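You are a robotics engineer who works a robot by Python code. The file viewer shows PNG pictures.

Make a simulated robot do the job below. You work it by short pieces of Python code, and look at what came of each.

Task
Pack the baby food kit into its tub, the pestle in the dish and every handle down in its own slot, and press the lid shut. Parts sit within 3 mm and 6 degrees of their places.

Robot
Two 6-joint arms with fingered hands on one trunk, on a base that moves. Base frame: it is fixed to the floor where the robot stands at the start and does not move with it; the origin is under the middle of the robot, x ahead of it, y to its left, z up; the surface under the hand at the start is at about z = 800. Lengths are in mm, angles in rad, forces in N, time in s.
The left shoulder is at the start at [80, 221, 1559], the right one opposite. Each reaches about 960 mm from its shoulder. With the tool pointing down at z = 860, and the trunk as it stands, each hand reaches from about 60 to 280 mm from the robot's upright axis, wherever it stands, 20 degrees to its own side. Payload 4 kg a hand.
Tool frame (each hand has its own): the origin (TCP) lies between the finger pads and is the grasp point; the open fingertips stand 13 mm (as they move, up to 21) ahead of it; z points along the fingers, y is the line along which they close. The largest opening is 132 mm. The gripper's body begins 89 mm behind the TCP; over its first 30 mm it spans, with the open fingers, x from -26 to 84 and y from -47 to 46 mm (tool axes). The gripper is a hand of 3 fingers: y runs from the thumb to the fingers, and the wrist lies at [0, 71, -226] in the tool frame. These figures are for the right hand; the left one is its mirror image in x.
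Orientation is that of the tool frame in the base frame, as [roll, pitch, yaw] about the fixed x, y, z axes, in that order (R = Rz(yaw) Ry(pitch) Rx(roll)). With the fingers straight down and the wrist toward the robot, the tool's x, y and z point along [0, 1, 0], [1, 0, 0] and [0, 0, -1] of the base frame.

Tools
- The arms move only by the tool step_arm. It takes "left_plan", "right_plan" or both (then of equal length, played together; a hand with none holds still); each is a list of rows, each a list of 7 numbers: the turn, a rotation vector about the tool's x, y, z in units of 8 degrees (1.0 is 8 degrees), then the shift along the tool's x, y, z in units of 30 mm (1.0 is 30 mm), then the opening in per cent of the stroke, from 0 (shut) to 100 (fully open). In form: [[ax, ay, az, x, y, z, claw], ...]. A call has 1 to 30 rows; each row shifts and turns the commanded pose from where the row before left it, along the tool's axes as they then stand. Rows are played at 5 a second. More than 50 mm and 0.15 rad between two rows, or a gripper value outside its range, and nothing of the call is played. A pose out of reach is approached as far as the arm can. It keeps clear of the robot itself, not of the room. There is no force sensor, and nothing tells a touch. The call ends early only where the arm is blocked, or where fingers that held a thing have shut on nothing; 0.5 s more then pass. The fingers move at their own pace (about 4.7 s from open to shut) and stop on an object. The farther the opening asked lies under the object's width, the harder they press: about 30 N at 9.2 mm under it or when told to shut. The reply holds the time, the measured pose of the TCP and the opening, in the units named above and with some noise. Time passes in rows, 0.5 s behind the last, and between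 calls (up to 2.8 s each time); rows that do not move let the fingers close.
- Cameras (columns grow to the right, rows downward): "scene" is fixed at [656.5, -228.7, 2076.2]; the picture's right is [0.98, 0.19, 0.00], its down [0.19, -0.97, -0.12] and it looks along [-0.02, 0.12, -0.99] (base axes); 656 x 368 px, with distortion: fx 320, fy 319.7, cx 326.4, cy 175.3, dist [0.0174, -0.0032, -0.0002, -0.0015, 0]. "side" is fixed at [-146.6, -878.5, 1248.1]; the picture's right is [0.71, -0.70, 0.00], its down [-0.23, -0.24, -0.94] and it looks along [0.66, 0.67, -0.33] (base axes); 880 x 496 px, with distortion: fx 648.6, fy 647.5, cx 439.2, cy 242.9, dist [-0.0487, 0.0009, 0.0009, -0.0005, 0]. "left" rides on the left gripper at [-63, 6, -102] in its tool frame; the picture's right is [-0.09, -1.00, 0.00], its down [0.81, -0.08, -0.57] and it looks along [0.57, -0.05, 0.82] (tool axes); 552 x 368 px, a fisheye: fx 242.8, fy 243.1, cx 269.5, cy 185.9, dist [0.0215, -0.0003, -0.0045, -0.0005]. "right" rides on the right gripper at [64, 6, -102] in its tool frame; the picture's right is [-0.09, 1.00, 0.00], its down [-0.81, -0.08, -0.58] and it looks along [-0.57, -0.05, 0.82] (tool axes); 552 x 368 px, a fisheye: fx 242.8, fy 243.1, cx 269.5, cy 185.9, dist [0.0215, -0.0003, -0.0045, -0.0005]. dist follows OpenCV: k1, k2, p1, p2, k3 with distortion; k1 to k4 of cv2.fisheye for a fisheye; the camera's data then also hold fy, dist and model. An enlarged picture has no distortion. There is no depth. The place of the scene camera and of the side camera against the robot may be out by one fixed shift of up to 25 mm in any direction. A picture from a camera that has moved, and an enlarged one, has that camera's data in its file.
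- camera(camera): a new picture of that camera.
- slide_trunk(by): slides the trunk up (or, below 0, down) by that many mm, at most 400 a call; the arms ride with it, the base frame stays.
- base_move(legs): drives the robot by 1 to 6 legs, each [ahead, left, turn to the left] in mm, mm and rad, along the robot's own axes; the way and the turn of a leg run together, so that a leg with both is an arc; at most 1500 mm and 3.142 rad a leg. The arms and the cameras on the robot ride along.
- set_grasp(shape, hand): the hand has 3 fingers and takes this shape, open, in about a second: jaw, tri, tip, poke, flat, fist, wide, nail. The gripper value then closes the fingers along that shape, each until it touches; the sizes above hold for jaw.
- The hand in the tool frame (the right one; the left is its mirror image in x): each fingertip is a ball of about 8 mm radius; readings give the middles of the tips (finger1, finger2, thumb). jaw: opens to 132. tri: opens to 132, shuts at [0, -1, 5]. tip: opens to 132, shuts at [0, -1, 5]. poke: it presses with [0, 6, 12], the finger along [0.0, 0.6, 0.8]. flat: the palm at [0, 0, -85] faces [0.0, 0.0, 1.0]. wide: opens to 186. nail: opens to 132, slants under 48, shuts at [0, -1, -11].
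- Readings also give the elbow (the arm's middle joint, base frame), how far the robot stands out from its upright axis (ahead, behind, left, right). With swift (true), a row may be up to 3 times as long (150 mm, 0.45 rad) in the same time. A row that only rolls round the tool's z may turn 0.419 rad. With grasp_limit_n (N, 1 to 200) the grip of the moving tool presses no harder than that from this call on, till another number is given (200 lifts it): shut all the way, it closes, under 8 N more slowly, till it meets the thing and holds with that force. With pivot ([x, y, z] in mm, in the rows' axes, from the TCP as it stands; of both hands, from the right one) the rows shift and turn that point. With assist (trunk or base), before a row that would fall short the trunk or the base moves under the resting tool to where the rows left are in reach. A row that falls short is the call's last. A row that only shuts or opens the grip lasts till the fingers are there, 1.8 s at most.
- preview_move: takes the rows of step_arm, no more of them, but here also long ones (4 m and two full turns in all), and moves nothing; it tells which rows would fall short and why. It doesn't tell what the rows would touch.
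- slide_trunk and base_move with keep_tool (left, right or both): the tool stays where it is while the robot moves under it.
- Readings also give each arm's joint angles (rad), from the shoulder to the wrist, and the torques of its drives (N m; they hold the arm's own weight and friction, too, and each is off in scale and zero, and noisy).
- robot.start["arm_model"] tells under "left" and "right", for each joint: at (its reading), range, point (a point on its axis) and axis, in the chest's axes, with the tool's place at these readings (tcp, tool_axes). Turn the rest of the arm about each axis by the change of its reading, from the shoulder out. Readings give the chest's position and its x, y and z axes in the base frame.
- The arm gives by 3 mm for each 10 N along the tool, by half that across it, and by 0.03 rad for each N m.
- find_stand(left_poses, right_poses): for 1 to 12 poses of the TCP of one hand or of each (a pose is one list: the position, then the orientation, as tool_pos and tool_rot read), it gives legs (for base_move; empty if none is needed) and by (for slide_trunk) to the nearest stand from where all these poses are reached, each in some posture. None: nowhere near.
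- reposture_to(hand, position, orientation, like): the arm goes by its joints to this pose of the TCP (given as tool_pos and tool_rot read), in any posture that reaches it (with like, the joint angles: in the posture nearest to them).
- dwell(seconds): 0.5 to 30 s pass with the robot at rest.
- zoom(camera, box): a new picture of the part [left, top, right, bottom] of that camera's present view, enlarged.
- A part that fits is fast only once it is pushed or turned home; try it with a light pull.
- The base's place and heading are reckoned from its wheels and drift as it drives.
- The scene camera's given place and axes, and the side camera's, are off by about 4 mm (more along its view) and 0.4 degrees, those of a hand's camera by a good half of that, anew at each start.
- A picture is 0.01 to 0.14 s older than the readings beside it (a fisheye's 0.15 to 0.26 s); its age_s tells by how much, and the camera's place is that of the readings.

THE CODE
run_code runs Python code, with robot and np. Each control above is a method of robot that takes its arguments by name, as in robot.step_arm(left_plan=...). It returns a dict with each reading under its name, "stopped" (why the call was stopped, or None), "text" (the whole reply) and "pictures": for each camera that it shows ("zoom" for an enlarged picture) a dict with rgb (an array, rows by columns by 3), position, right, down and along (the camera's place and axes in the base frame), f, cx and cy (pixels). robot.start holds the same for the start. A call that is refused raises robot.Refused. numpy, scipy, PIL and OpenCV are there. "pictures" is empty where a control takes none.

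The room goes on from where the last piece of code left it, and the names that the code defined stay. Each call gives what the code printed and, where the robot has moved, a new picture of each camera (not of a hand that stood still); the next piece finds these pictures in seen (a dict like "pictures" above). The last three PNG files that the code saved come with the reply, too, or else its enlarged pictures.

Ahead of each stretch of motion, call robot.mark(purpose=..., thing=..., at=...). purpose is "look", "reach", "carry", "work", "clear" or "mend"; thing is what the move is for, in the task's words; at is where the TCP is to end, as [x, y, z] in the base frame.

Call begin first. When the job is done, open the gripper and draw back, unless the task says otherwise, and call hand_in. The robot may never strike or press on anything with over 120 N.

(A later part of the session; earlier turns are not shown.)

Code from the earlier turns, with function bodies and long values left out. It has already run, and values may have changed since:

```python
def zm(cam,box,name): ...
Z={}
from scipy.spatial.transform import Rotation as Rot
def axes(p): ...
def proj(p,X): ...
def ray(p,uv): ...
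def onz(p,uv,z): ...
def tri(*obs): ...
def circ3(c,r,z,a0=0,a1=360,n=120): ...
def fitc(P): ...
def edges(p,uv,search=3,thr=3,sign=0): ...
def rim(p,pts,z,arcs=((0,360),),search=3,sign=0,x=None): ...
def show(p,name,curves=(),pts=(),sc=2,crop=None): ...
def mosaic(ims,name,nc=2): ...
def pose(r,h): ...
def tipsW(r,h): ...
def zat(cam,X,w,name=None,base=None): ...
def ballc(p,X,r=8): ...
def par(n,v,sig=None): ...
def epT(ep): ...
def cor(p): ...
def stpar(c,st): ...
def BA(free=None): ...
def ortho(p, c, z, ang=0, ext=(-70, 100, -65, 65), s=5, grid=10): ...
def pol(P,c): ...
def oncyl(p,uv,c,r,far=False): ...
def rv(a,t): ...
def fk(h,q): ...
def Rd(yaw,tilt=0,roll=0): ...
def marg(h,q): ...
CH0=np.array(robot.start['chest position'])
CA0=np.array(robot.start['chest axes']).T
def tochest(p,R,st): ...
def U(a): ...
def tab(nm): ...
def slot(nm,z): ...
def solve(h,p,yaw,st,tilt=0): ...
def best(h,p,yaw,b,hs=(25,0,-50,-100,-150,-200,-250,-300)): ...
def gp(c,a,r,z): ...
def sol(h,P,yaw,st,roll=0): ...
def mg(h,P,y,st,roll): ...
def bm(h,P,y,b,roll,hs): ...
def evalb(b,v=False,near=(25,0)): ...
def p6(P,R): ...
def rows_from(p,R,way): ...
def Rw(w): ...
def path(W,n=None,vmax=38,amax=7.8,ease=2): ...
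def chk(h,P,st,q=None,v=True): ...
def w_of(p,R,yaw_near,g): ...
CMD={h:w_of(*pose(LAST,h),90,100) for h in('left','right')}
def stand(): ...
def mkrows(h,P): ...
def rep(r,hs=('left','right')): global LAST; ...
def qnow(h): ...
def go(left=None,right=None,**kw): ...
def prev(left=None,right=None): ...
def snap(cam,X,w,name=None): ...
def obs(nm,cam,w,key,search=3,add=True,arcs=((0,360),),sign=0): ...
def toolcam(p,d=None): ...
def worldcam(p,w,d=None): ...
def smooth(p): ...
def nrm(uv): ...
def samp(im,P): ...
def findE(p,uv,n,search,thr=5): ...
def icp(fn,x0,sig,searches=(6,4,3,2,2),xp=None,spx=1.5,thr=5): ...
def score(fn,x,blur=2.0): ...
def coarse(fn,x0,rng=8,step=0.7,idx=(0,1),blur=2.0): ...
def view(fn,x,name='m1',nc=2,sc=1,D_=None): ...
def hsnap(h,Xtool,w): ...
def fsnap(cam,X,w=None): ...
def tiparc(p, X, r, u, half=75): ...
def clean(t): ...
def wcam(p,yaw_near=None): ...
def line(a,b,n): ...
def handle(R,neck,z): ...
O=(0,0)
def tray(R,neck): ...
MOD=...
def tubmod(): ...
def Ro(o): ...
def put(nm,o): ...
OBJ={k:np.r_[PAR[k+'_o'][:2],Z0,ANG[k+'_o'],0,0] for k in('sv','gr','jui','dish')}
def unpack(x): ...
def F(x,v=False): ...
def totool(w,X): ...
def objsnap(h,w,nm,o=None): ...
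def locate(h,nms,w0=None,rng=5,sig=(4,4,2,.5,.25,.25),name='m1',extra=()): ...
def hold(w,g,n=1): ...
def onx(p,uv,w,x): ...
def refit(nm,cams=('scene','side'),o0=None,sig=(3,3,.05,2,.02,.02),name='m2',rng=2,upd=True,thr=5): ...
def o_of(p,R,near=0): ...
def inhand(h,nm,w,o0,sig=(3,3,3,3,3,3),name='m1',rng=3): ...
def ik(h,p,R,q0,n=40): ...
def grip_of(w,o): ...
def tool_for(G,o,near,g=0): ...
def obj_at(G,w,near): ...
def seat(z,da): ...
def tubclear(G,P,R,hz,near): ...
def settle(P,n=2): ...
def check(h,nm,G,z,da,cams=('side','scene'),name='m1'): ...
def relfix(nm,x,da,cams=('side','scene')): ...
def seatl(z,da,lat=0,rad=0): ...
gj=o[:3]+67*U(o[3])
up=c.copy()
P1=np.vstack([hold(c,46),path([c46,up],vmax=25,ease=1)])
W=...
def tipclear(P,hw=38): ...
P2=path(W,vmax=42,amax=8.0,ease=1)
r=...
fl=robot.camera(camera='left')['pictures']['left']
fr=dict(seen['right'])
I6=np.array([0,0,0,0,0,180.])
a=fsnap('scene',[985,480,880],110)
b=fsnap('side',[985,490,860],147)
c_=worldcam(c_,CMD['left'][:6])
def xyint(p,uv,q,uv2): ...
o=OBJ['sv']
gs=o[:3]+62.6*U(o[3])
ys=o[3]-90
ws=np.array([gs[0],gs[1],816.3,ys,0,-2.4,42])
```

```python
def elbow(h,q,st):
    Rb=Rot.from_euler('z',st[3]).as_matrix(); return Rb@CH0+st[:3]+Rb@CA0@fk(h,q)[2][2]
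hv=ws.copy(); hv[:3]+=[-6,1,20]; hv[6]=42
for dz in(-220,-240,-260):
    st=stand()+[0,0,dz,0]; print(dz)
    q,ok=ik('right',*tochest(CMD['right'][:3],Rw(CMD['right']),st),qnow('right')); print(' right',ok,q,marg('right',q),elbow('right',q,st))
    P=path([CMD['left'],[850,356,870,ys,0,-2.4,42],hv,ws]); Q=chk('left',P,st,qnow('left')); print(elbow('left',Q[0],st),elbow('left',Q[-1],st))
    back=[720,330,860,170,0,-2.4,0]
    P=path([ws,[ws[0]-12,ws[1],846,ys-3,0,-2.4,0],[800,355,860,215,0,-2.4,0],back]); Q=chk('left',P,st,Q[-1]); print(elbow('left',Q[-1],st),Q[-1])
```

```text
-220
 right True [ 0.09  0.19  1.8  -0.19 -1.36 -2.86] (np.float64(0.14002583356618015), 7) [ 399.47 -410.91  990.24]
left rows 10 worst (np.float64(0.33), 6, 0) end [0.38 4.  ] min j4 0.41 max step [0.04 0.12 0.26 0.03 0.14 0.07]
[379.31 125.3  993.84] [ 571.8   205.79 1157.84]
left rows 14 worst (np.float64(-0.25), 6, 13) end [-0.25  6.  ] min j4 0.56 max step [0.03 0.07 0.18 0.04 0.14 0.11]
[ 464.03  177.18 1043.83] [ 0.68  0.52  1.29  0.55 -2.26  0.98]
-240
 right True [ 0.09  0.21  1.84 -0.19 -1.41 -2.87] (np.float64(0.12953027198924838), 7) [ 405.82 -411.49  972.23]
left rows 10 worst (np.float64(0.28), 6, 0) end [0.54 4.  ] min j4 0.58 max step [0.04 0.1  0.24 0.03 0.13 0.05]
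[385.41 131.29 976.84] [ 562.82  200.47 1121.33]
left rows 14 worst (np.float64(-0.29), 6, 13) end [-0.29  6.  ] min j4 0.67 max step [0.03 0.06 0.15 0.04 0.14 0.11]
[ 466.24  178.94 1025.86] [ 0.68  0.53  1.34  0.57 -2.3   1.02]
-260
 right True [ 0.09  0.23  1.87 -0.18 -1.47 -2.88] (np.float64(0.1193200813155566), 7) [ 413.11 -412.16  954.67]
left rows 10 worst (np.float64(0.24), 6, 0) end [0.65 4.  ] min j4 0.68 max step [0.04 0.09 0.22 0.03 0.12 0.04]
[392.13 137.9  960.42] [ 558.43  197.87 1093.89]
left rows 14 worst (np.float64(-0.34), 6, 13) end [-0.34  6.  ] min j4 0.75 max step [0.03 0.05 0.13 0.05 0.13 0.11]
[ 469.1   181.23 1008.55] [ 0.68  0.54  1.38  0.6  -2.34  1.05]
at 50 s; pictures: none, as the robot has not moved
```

```python
robot.mark(purpose='reach',thing='sieve',at=[float(v) for v in ws[:3]])
r=robot.slide_trunk(by=-230,keep_tool='both'); rep(r)
w,ps=locate('left',['gr','sv'],name=None); CMD['left'][:6]=w
hv=ws.copy(); hv[:3]+=[-7,1.5,22]; hv[6]=42
P=settle(path([CMD['left'],[850,358,872,ys,0,-2.4,42],hv],vmax=32,ease=3),2); chk('left',P,stand(),qnow('left'))
t=robot.preview_move(left_plan=mkrows('left',P))['text']; print(t)
if r['stopped'] is None and t.startswith('every row'):
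    r=go(left=P)
    w,ps=locate('left',['sv'])
    pd=fsnap('side',ws[:3]+[-30,0,15]); show(pd,'m2',sc=1)
```

```text
t 53.7 stopped None base [211.0, -182.9, -0.008] chest [216.8, -182.4, 1343.9]
left meas [660.3  327.5  915.2  256.81   0.11   0.15  63.  ] err [ 2.27  2.39  0.74 -0.04  0.13  0.05] 
   tips [[-11.9, 38.9, 4.7], [11.7, 38.3, 4.7], [-0.2, -40.7, 4.4]] q [0.81, 0.215, 0.0, 1.941, 0.597, -1.717, 2.33] 
   tq [0.19, 14.17, -0.62, 6.04, 0.26, 0.37, 0.24]
right meas [ 781.8  -463.2   864.8   247.76   -0.17   -2.21   45.7 ] err [-1.8   1.48 -3.2   0.2  -0.17 -0.21] 
   tips [[11.6, 30.8, 5.0], [-11.9, 31.0, 5.4], [0.0, -32.2, 4.1]] q [0.082, 0.185, 0.0, 1.829, -0.183, -1.379, -2.861] 
   tq [0.01, 12.96, 2.4, 6.66, 0.05, 0.77, 0.13]
left true [658.11 325.56 915.09 256.96  -0.02   0.16] sd [0.16 0.21 0.15 0.02 0.11 0.09] {'n': 433, 'tot': 574, 'inl': 364, 'med': 0.38} 
   true-cmd [ 0.08  0.45  0.63  0.11 -0.    0.06] true-reported [-1.97 -1.9   0.01  0.05 -0.16 -0.05]
left rows 14 worst (np.float64(0.31), 6, 0) end [0.65 4.  ] min j4 0.68 max step [0.03 0.07 0.16 0.02 0.09 0.03]
every row is in reach
left fingertips at the last pose, as now bent (base frame): [[870.0, 379.0, 834.0], [864.0, 356.0, 834.0], [945.0, 349.0, 832.0]]
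t 56.8 stopped None base [211.0, -182.9, -0.008] chest [216.9, -182.6, 1342.5]
  >> ["left joints allow a turn about the tool's z of: [0.349, -0.524]"]
left meas [903.5  358.1  838.4  256.29   0.23  -2.38  55.2 ] err [-0.35 -0.68  0.1  -0.25  0.23  0.02] 
   tips [[-12.0, 36.3, 5.5], [12.5, 36.2, 4.6], [-0.4, -37.1, 4.2]] q [0.555, 0.826, 0.0, 0.716, 0.513, -1.1, 2.22] 
   tq [-0.37, 23.12, -0.26, 7.38, 0.27, 0.51, 0.19]
left true [901.38 358.07 837.94 256.09   0.33  -2.27] sd [0.09 0.14 0.24 0.11 0.19 0.16] {'n': 180, 'tot': 292, 'inl': 154, 'med': 0.29} 
   true-cmd [-2.47 -0.71 -0.36 -0.45  0.33  0.13] true-reported [-2.55 -2.02 -0.15 -0.3   0.01  0.07]
at 57 s; pictures: scene, left, side, m1.png, m2.png
```

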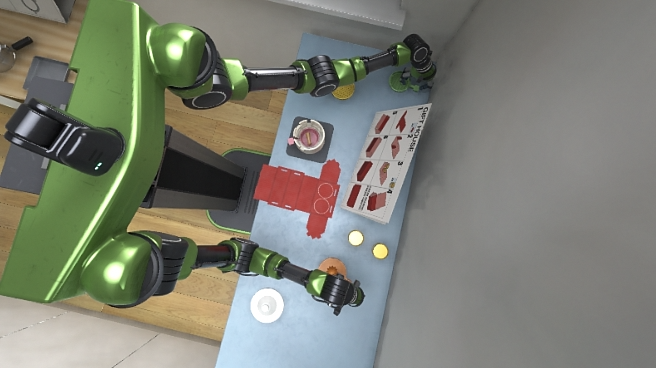

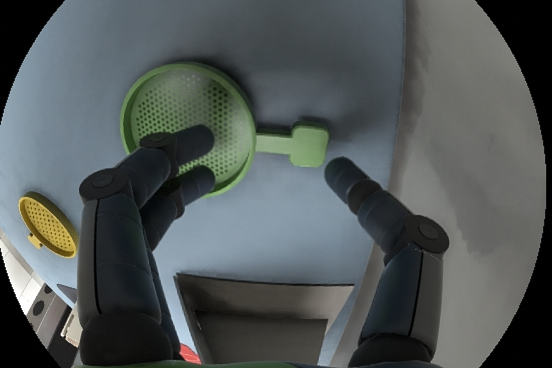

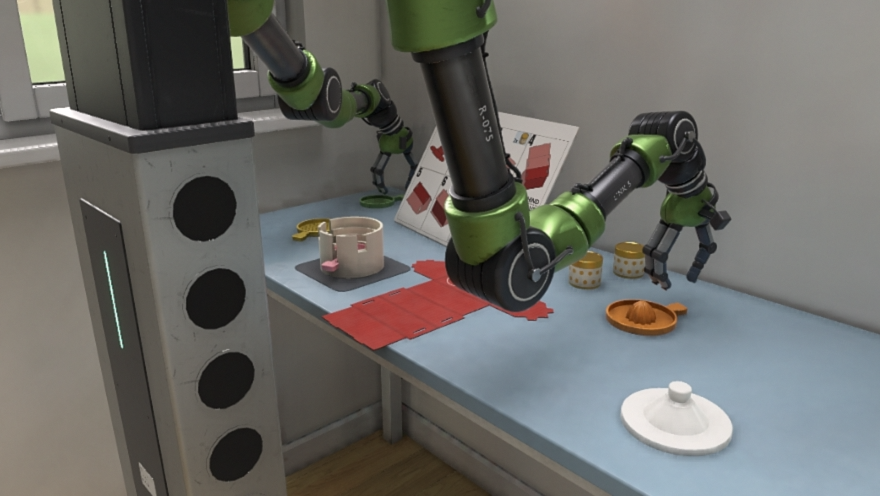

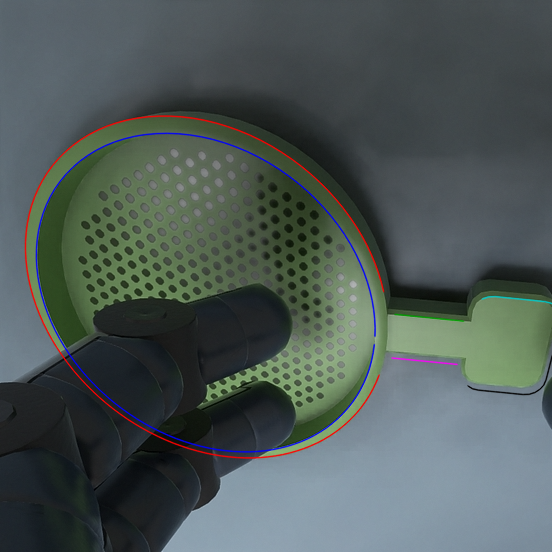

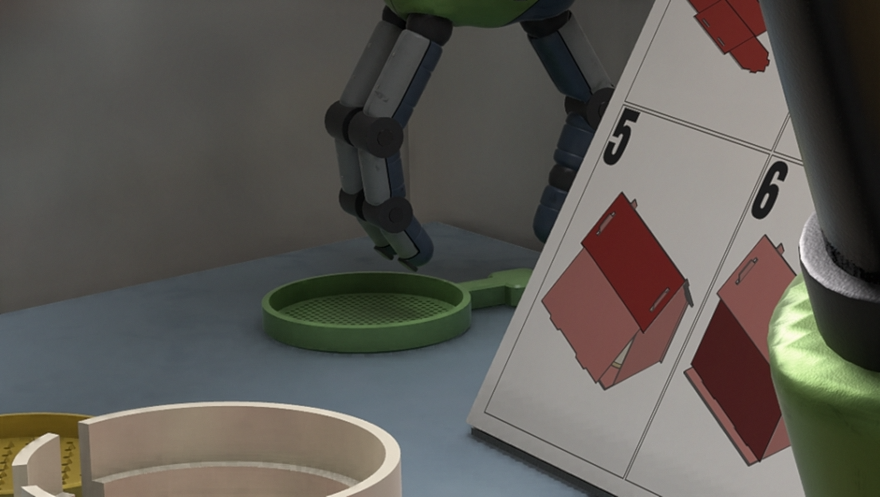

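```python
def handle2(R,neck,zt,b=1.0):
    L=[]; a=np.radians(np.linspace(0,90,6))
    for ins,z in((0,zt-b),(b,zt)):
        L+=[line([R+1.5,s*(neck/2-ins),z],[62.5,s*(neck/2-ins),z],max(5,int((62-R)/1.2))) for s in(1,-1)]; r=5-ins
        for s in(1,-1):
            q=np.vstack([np.c_[69-r*np.cos(a[3:]),s*(8+r*np.sin(a[3:]))],line([70.5,s*(8+r)],[79.5,s*(8+r)],7),np.c_[81+r*np.sin(a),s*(8+r*np.cos(a))],line([81+r,s*6.5],[81+r,s*0.7],5)])
            L.append(np.c_[q,np.full(len(q),z)])
    return L
ph=hsnap('left',totool(w,OBJ['sv'][:3]+Ro(OBJ['sv'])@[62,0,11]),95)
def fn(x): 
    M=[circ3(O,44,11,15,345,110),circ3(O,41,x[6],0,357,110)]+handle2(44,12,x[7],x[8]); R=Ro(x[:6]); cs=[c@R.T+x[:3] for c in M]
    return [(worldcam(p,w),cs) for p in(ps[0][1],ph)]
x0=np.r_[OBJ['sv'],12,12,1]; x=x0.copy(); x[3]+=1.1
x,sd,info,D_=icp(fn,x,[2,2,2,2,.3,.3,.3,.5,.3],(4,3,2,2),xp=x0,thr=3); print(x,sd,info)
mosaic([show(ph,None,sc=2,crop=(0,130,552,420)),show(worldcam(ph,w),None,fn(x)[1][1],sc=2,crop=(0,130,552,420))],'m1',1)
```

```text
[850.07 371.9  801.12 347.3   -0.04   0.28  11.59  10.49   1.03] [0.04 0.05 0.1  0.09 0.11 0.15 0.13 0.22 0.03] {'n': 418, 'tot': 728, 'inl': 358, 'med': 0.23}
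at 57 s; pictures: m1.png
```

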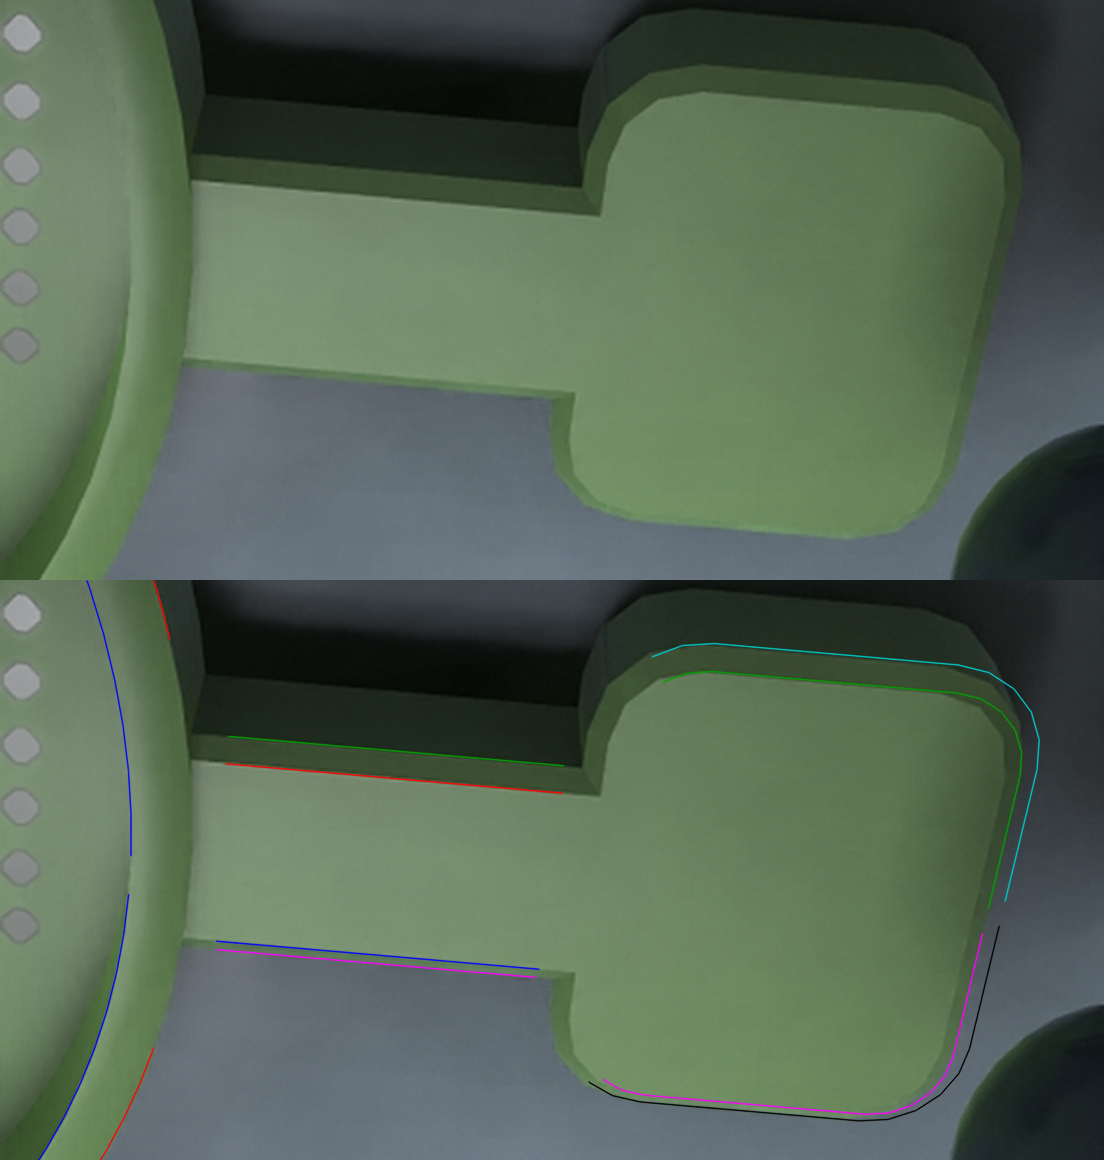

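```python
def handle2(R,neck,zt,b=1.0,e=86.):
    L=[]; a=np.radians(np.linspace(0,90,6))
    for ins,z in((0,zt-b),(b,zt)):
        L+=[line([R+1.5,s*(neck/2-ins),z],[62,s*(neck/2-ins),z],max(5,int((62-R)/1.2))) for s in(1,-1)]; r=5-ins
        for s in(1,-1):
            q=np.vstack([np.c_[69-r*np.cos(a[1:]),s*(8+r*np.sin(a[1:]))],line([70.5,s*(8+r)],[79.5,s*(8+r)],7),np.c_[81+r*np.sin(a),s*(8+r*np.cos(a))],line([81+r,s*6.5],[81+r,s*0.7],5)])+[e-86,0]
            L.append(np.c_[q,np.full(len(q),z)])
    return L
def traym(R,neck,v): return [circ3(O,R+v[4],11,15,345,110),circ3(O,R-3+v[5],v[0],0,357,110)]+handle2(R,neck,v[1],v[2],v[3])
wS=w.copy(); psS=[worldcam(p,wS) for p in(ps[0][1],ph)]
def fn(x): R=Ro(x[:6]); cs=[c@R.T+x[:3] for c in traym(44,12,x[6:])]; return [(p,cs) for p in psS]
x0=np.r_[OBJ['sv'],11.7,10.5,1,85.3,0,0]; x=np.r_[x[:9],85.1,0,0]
x,sd,info,D_=icp(fn,x,[2,2,2,2,.15,.15,.3,1,.3,1,.1,.1],(3,2,2),xp=x0,thr=3); print(x,sd,info); xS=x.copy()
wJ,psJ=locate('right',['jui'],name=None)
pj=[cor(Z['jui_d1']),cor(Z['jui_s'])]
def fn2(x): R=Ro(x[:6]); cs=[c@R.T+x[:3] for c in traym(54,20,x[6:])]; return [(p,cs) for p in pj]
for zt in(9.8,10.8,11.8):
    x0=np.r_[OBJ['jui'],11.7,zt,1,85.5,0,0]
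    x,sd,info,D_=icp(fn2,x0,[2,2,2,2,.05,.05,.3,1,.1,1,.1,.1],(2,2,1.5),thr=3); print(x,info)
    if zt==10.8: xj=x.copy()
mosaic([show(psS[1],None,fn(xS)[1][1],sc=2,crop=(0,130,552,420)),show(pj[0],None,fn2(xj)[0][1],sc=6,crop=(490,180,674,280)),show(pj[0],None,sc=6,crop=(490,180,674,280))],'m1',1)
```

```text
[849.94 371.78 800.98 347.06   0.04   0.09  11.51   9.91   1.02  85.58   0.07   0.04] [0.1  0.08 0.21 0.08 0.1  0.12 0.13 0.2  0.02 0.12 0.07 0.07] {'n': 473, 'tot': 744, 'inl': 405, 'med': 0.2}
right true [ 783.07 -461.31  863.32  247.84   -0.46   -2.13] sd [0.2  0.19 0.32 0.13 0.18 0.16] {'n': 200, 'tot': 274, 'inl': 162, 'med': 0.34} 
   true-cmd [-0.53  3.37 -4.68  0.28 -0.46 -0.13] true-reported [ 0.64  1.84 -1.75  0.04 -0.08  0.16]
[ 721.66 -439.12  801.23  337.81   -0.03    0.02   11.53   10.08    0.98   85.85    0.23    0.17] {'n': 634, 'tot': 672, 'inl': 573, 'med': 0.21}
[ 721.66 -439.11  801.22  337.74   -0.03    0.02   11.54   10.15    0.99   85.87    0.23    0.17] {'n': 647, 'tot': 672, 'inl': 576, 'med': 0.22}
[ 721.66 -439.12  801.22  338.05   -0.03    0.02   11.54   11.5     0.96   85.46    0.23    0.17] {'n': 568, 'tot': 672, 'inl': 520, 'med': 0.21}
at 57 s; pictures: m1.png
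```

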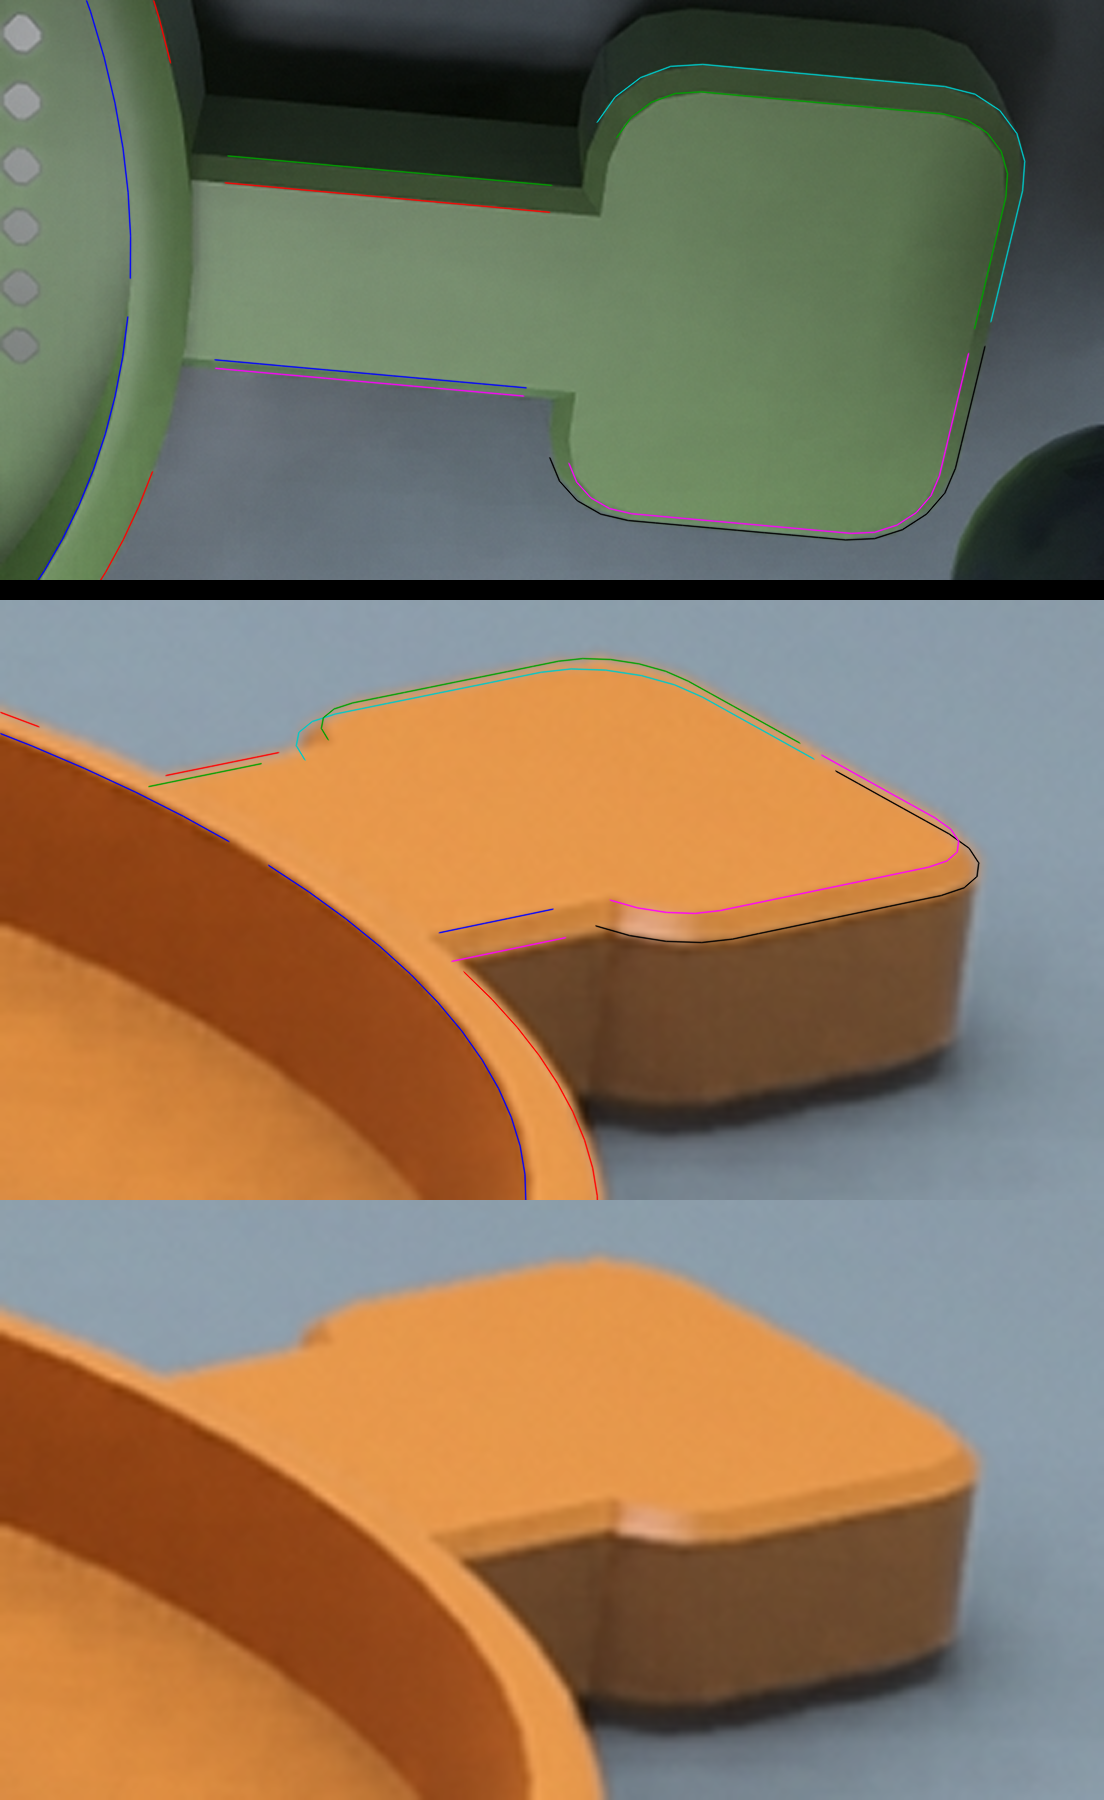

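```python
V=[11.52,10.0,1.0,85.7,0.05,0.03]
MOD.update(sv=traym(44,12,V),gr=traym(49,16,V),jui=traym(54,20,V))
OBJ['sv']=np.r_[xS[:4],0,0]; OBJ['jui']=np.r_[xj[:4],0,0]
w,ps=locate('left',['sv'],w0=wS,rng=1,name=None,extra=[('sv',ph)]); CMD['left'][:6]=w
o=OBJ['sv']; gs=o[:3]+62.4*U(o[3]); ys=o[3]-90; ws=np.array([gs[0],gs[1],815.7,ys,0,-2.7,42])
mid=ws.copy(); mid[2]=827
P=path([CMD['left'],mid,ws],vmax=7); P=np.vstack([settle(P,2),hold(ws,0)]); print(P[:,:3])
r=go(left=P,grasp_limit_n=15)
x=inhand('left','sv',CMD['left'][:6],OBJ['sv'],sig=(3,3,3,2,1.5,1.5))
pd=fsnap('side',ws[:3]+[-30,0,15]); show(pd,'m2',sc=2,crop=(220,130,620,400));
```

```text
left true [901.35 358.18 838.24 256.14   0.35  -2.06] sd [0.06 0.08 0.09 0.05 0.14 0.09] {'n': 469, 'tot': 744, 'inl': 394, 'med': 0.22} 
   true-cmd [-2.5  -0.59 -0.06 -0.4   0.35  0.34] true-reported [-2.58 -1.9   0.15 -0.24  0.03  0.28]
[[903.19 358.11 837.02]
 [906.66 357.97 834.29]
 [910.45 357.82 828.94]
 [910.75 357.81 822.33]
 [910.75 357.81 817.91]
 [910.75 357.81 815.7 ]
 [910.75 357.81 815.7 ]
 [910.75 357.81 815.7 ]
 [910.75 357.81 815.7 ]]
t 59.7 stopped None base [211.0, -182.9, -0.008] chest [216.6, -182.7, 1340.5]
  >> ["left joints allow a turn about the tool's z of: [0.0, -0.524]"]
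left meas [914.4  359.4  815.8  257.12  -0.34  -3.07  42.8 ] err [ 3.65  1.59  0.1   0.05 -0.34 -0.37] 
   tips [[-11.9, 29.3, 4.8], [12.4, 29.1, 5.2], [0.1, -30.3, 4.3]] q [0.541, 0.923, 0.0, 0.471, 0.527, -0.958, 2.168] 
   tq [-0.09, 22.93, 0.08, 5.31, -0.01, 0.05, 0.23]
sv seen at [850.76 370.47 800.45 346.63  -0.13  -0.09] sd [0.05 0.05 0.07 0.06 0.09 0.15] {'n': 438, 'tot': 744, 'inl': 383, 'med': 0.18} 
   vs expected [ 0.82 -1.3  -0.53 -0.43 -0.13 -0.09]
at 60 s; pictures: scene, left, side, m1.png, m2.png
```

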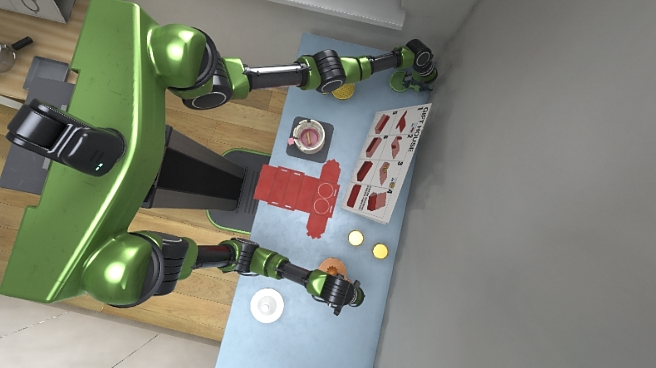

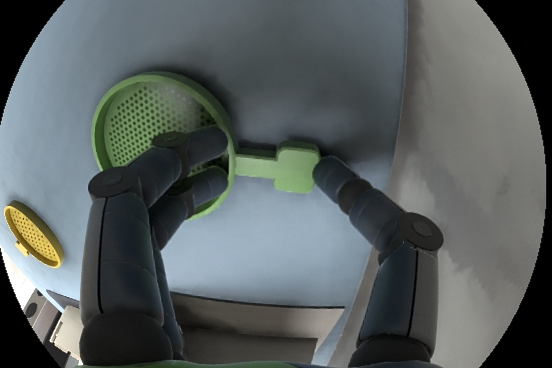

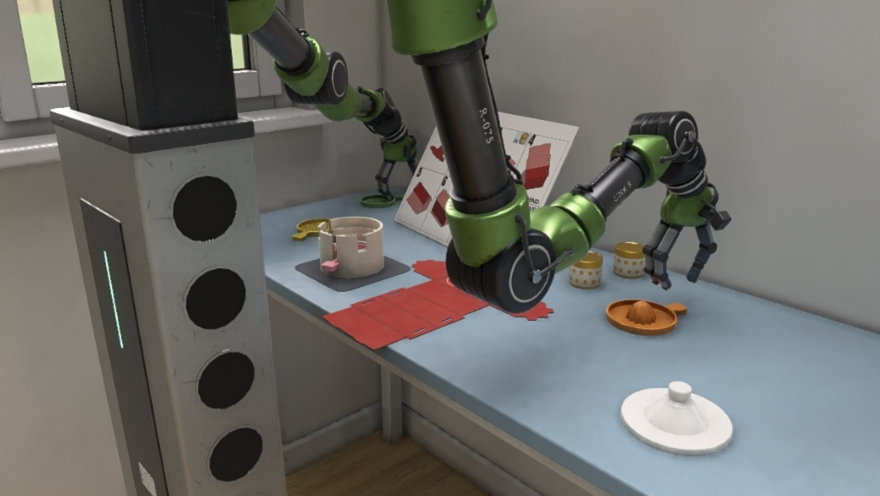

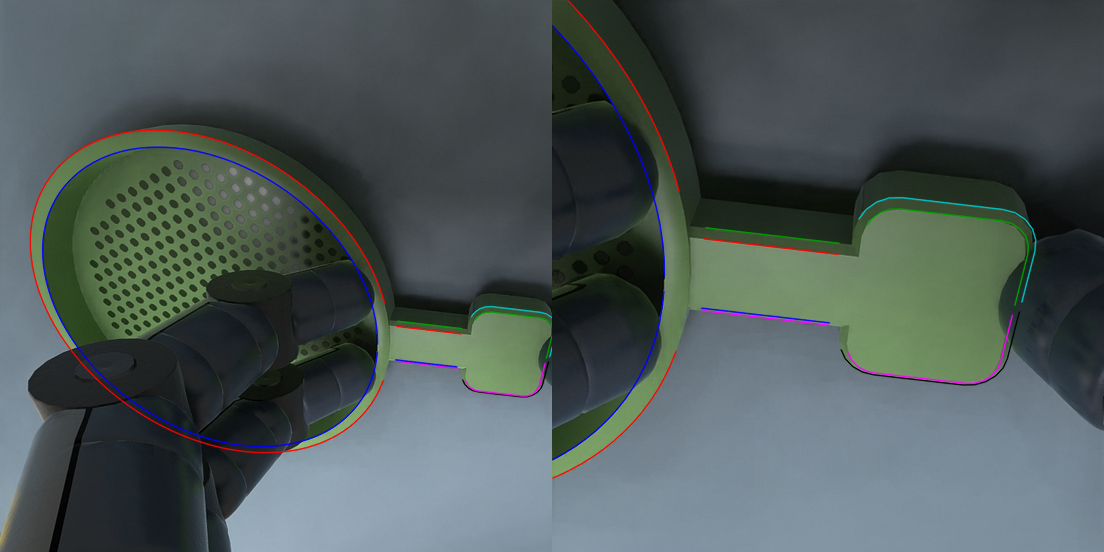

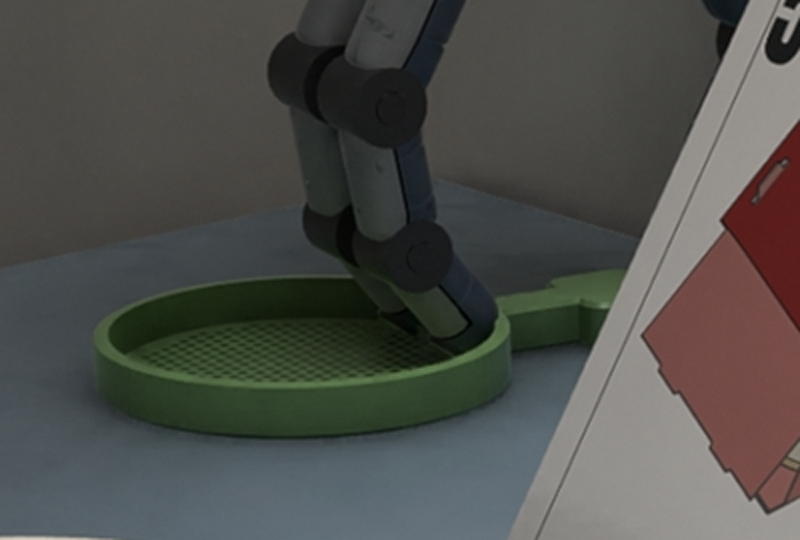

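```python
GS=grip_of(CMD['left'][:6],x); c=CMD['left'].copy()
wp=tool_for(GS,seat(840.6,0),13)
robot.mark(purpose='carry',thing='sieve',at=[float(v) for v in wp[:3]])
P=path([c,c+[-5,0,16,0,0,0,0]],vmax=10); r=go(left=P)
x=inhand('left','sv',CMD['left'][:6],obj_at(GS,CMD['left'],347),sig=(3,3,3,2,1.5,1.5),rng=1); e=x-obj_at(GS,CMD['left'],347)
if np.abs(e).max()<1.5:
    GS=grip_of(CMD['left'][:6],x)
    P=path([CMD['left'],[850,356,848,248,0,-2.7,0],[700,305,848,228,0,-3.5,0]],vmax=36); Q=chk('left',P,stand(),qnow('left')); print(elbow('left',Q[-1],stand()))
    t=robot.preview_move(left_plan=mkrows('left',P))['text']; print(t)
    if t.startswith('every row'):
        r=go(left=P)
        x=inhand('left','sv',CMD['left'][:6],obj_at(GS,CMD['left'],320),sig=(3,3,3,2,1.5,1.5),rng=1)
```

```text
t 61.8 stopped None base [211.0, -182.9, -0.008] chest [216.7, -182.4, 1340.5]
  >> ["left joints allow a turn about the tool's z of: [0.175, -0.524]"]
left meas [909.3  357.1  830.7  257.23  -0.34  -2.9   42.7 ] err [ 3.55 -0.71 -1.    0.17 -0.34 -0.2 ] 
   tips [[-11.9, 29.3, 4.8], [12.4, 29.1, 5.2], [0.1, -30.3, 4.3]] q [0.545, 0.85, 0.0, 0.66, 0.494, -1.059, 2.231] 
   tq [0.21, 23.96, -0.07, 7.21, 0.1, 0.33, 0.22]
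sv seen at [845.58 370.48 815.88 346.62  -0.72  -0.32] sd [0.05 0.05 0.07 0.06 0.1  0.15] {'n': 433, 'tot': 744, 'inl': 370, 'med': 0.18} 
   vs expected [-0.18  0.   -0.57 -0.01 -0.6  -0.23]
left rows 9 worst (np.float64(0.23), 6, 8) end [0.23 6.  ] min j4 0.74 max step [0.03 0.09 0.17 0.03 0.13 0.06]
[401.67 130.02 991.11]
every row is in reach
left fingertips at the last pose, as now bent (base frame): [[690.0, 333.0, 845.0], [674.0, 315.0, 845.0], [726.0, 284.0, 842.0]]
t 64.1 stopped None base [211.0, -182.9, -0.008] chest [215.7, -182.2, 1340.4]
  >> ["left joints allow a turn about the tool's z of: [0.349, -1.047]"]
left meas [702.4  303.   847.6  228.34  -0.06  -3.76  42.7 ] err [ 2.4  -2.   -0.4   0.34 -0.06 -0.26] 
   tips [[-11.9, 29.3, 4.8], [12.4, 29.1, 5.2], [0.1, -30.3, 4.3]] q [0.698, 0.283, 0.0, 1.658, 0.642, -1.778, 1.908] 
   tq [-1.03, 16.36, -0.12, 6.7, 0.26, 0.22, 0.25]
sv seen at [653.4  345.45 833.06 317.57   0.04  -0.38] sd [0.07 0.03 0.07 0.06 0.1  0.15] {'n': 425, 'tot': 744, 'inl': 365, 'med': 0.16} 
   vs expected [ 0.01 -0.    0.02  0.01 -0.04 -0.05]
at 64 s; pictures: scene, left, side, m1.png
```

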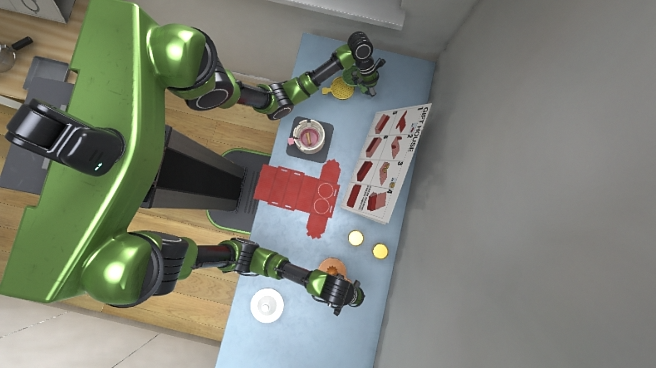

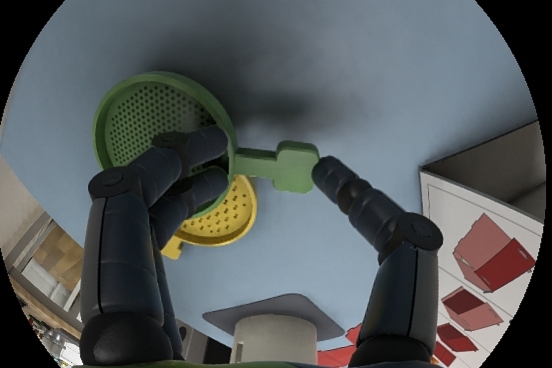

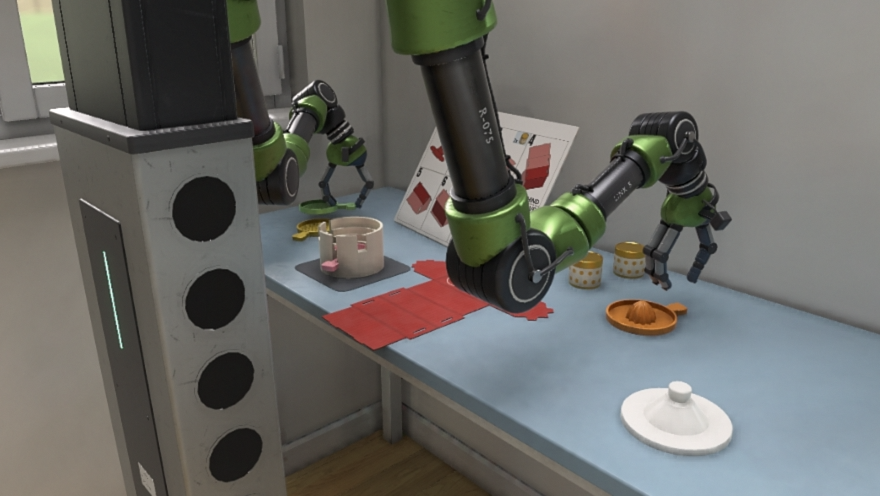

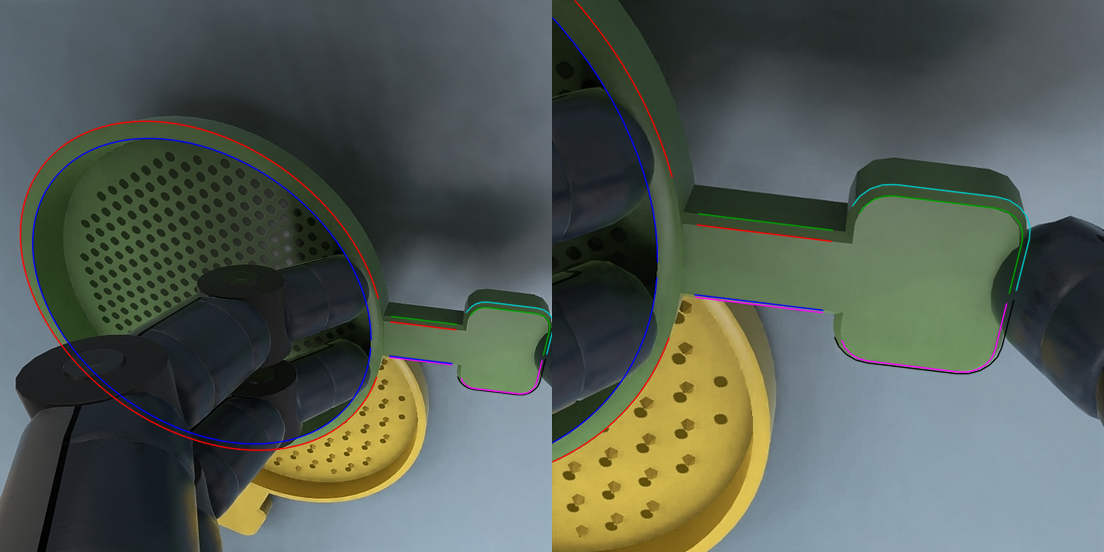

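```python
r=robot.slide_trunk(by=235,keep_tool='both'); rep(r)
refit('tub',name=None); refit('gr',('scene',),name=None,upd=False)
x=inhand('left','sv',CMD['left'][:6],obj_at(GS,CMD['left'],320),sig=(3,3,3,2,1.5,1.5),rng=1,name=None); GS=grip_of(CMD['left'][:6],x)
wh=tool_for(GS,seat(891,0),13); print(wh)
W=[CMD['left'],[620,270,854,125,0,-7,0],[548,255,888,58,0,-7,0],[522,205,920,24,0,-4,0],wh]
P=path(W,vmax=28,amax=8.1,ease=1); print(len(P)); prev(left=P); print(tubclear(GS,P,44,0,0))
```

```text
t 68.2 stopped None base [211.0, -182.9, -0.008] chest [216.4, -183.1, 1574.2]
left meas [702.3  303.   847.3  228.27   0.06  -3.87  42.7 ] err [ 2.3  -2.   -0.7   0.27  0.06 -0.37] 
   tips [[-11.9, 29.3, 4.8], [12.4, 29.1, 5.2], [0.1, -30.3, 4.3]] q [0.696, 0.365, 0.0, 0.836, 0.681, -1.187, 1.463] 
   tq [0.09, 16.49, 0.03, 5.97, 0.36, 0.12, 0.2]
right meas [ 781.1  -465.9   863.2   247.76   -0.17   -2.33   45.7 ] err [-2.5  -1.22 -4.8   0.21 -0.17 -0.33] 
   tips [[11.6, 30.8, 5.0], [-11.9, 31.0, 5.4], [0.0, -32.2, 4.1]] q [0.082, 0.195, 0.0, 1.124, -0.283, -0.7, -2.679] 
   tq [-0.01, 12.64, 2.36, 6.47, -0.03, 0.84, 0.27]
tub now [532.96  59.93 801.43 102.74   0.02   0.02] change [-0.01 -0.01 -0.   -0.    0.01  0.01] {'n': 566, 'tot': 566, 'inl': 555, 'med': 0.21}
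gr now [622.85 298.75 800.88 200.72   0.    -0.  ] change [-0.21 -0.04  0.   -0.83 -0.   -0.  ] {'n': 316, 'tot': 352, 'inl': 279, 'med': 0.32}
sv seen at [653.4  345.44 833.02 317.58   0.01  -0.39] sd [0.07 0.03 0.07 0.06 0.1  0.15] {'n': 428, 'tot': 744, 'inl': 363, 'med': 0.17} 
   vs expected [ 0.   -0.01 -0.01  0.02 -0.07 -0.06]
[517.92 119.77 906.    13.18  -0.39  -3.49   0.  ]
30
left rows 30 worst (np.float64(0.13), 6, 14) end [0.44 6.  ] min j4 0.81 max step [0.11 0.05 0.07 0.07 0.07 0.14]
every row is in reach
left fingertips at the last pose, as now bent (base frame): [[517.0, 87.0, 902.0], [540.0, 93.0, 902.0], [515.0, 147.0, 900.0]]
[[208. 207. 199. 192. 182. 173. 164. 156. 149. 144. 140. 137. 135. 135. 136. 135. 134. 129. 115. 101.  87.  73.  57.  39.  19.  19.  18.  15.   9.   6.]
 [ 28.  28.  27.  27.  27.  28.  28.  28.  28.  29.  30.  30.  31.  32.  34.  37.  40.  45.  50.  55.  60.  65.  73.  82.  91.  99.  99.  95.  89.  86.]]
at 68 s; pictures: scene, side, 215_zoom.png, 216_zoom.png, 217_zoom.png
```

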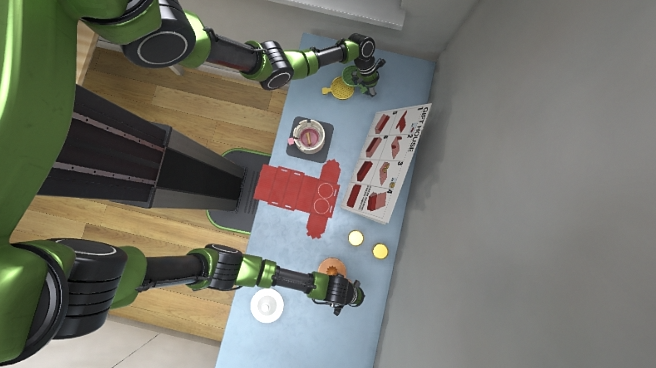

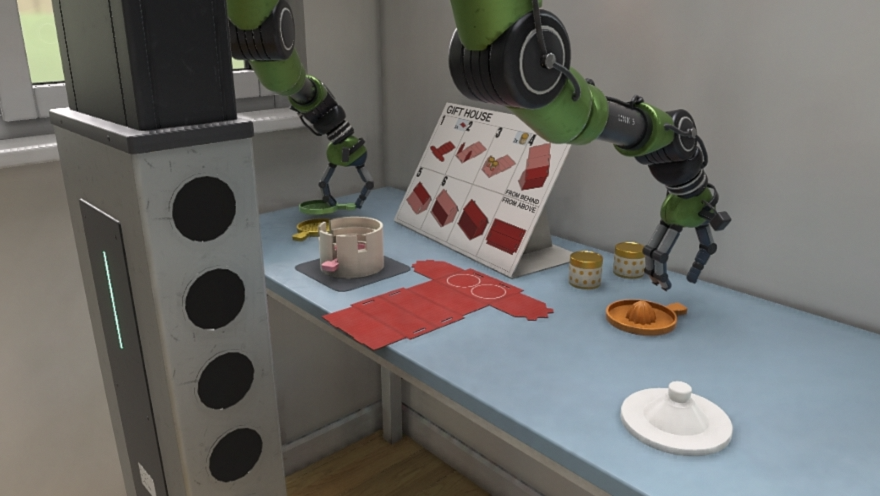

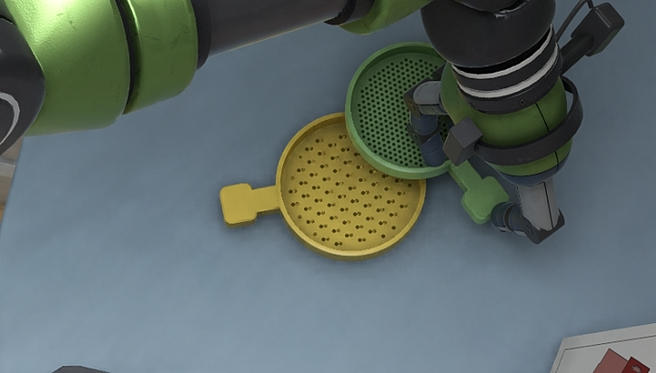

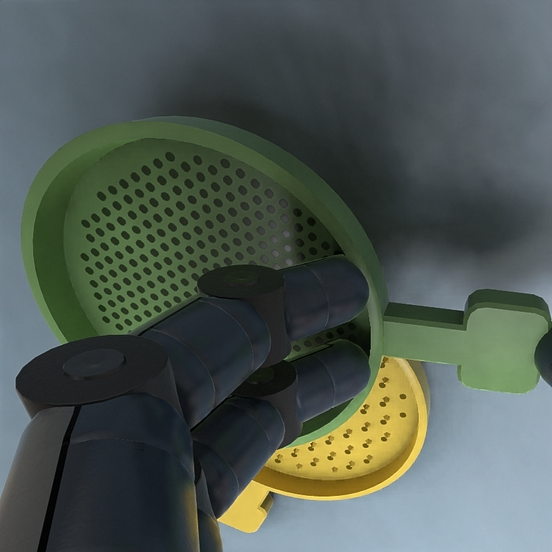

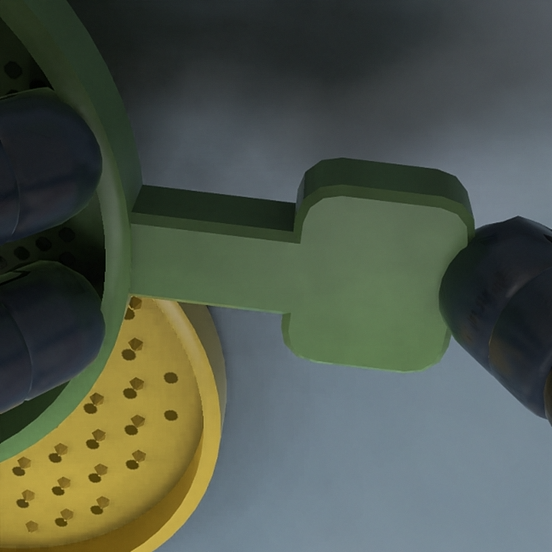

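```python
wh=tool_for(GS,seat(893,0),13); W[-1]=wh
P=path(W,vmax=28,amax=8.1,ease=1)
r=go(left=P); r=robot.dwell(seconds=0.8); rep(r,('left',))
w,x,xs=check('left','sv',GS,893,0); out,ps=relfix('sv',x,0)
```

```text
t 75.6 stopped None base [211.0, -182.9, -0.008] chest [215.6, -183.7, 1574.4]
  >> ["left joints allow a turn about the tool's z of: [1.047, -0.698]"]
left meas [523.6  118.5  908.2   13.28  -0.8   -3.01  42.7 ] err [ 5.68 -1.27  0.2   0.1  -0.41  0.48] 
   tips [[-11.9, 29.3, 4.8], [12.4, 29.1, 5.2], [0.1, -30.3, 4.3]] q [0.105, -0.347, 0.0, 1.819, -0.637, -1.58, -1.415] 
   tq [0.08, 3.18, -0.33, 6.77, -0.52, -0.04, 0.15]
t 76.4 stopped None base [211.0, -182.9, -0.008] chest [215.5, -183.7, 1574.4]
left meas [523.4  118.6  908.3   13.28  -0.8   -3.01  42.8 ] err [ 5.48 -1.17  0.3   0.1  -0.41  0.48] 
   tips [[-11.9, 29.3, 4.8], [12.4, 29.1, 5.2], [0.1, -30.3, 4.3]] q [0.106, -0.347, 0.0, 1.819, -0.639, -1.58, -1.415] 
   tq [-0.21, 2.68, -0.28, 6.93, -0.55, -0.06, 0.23]
left true [519.83 121.36 909.2   12.66  -0.79  -2.86] sd [0.26 0.2  0.36 0.24 0.22 0.19] {'n': 63, 'tot': 283, 'inl': 31, 'med': 0.84} 
   true-cmd [ 1.91  1.59  1.2  -0.52 -0.4   0.63] true-reported [-2.82  2.16  0.73 -0.65  0.    0.06]
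sv seen at [534.32  61.58 893.61 102.26  -0.47   0.21] sd [0.06 0.04 0.08 0.07 0.1  0.15] {'n': 387, 'tot': 744, 'inl': 313, 'med': 0.18} 
   vs expected [ 0.16  0.05  0.08  0.07  0.16 -0.2 ]
sv now [535.95  60.48 893.55 102.23  -0.35   0.07] change [ 1.62 -1.1  -0.06 -0.03  0.11 -0.14] {'n': 392, 'tot': 744, 'inl': 241, 'med': 0.64}
hand radial 1.31 lateral centre -1.69 at slot -2.17 dz 0.61 tilt [-0.47  0.21]
fixed radial -0.13 lateral centre -3.03 at slot -3.54 dz 0.55 tilt [-0.35  0.07]
tub [ 0.06 -0.    0.09 -0.    0.04  0.02] {'n': 469, 'tot': 566, 'inl': 444, 'med': 0.19}
sv [ 1.76 -1.28 -0.02 -0.14  0.23 -0.16] {'n': 398, 'tot': 744, 'inl': 243, 'med': 0.61}
fixed rel: radial -0.31 lateral centre -3.07 at slot -3.69 z 893.50
at 76 s; pictures: scene, left, side, m1.png, m3.png
```

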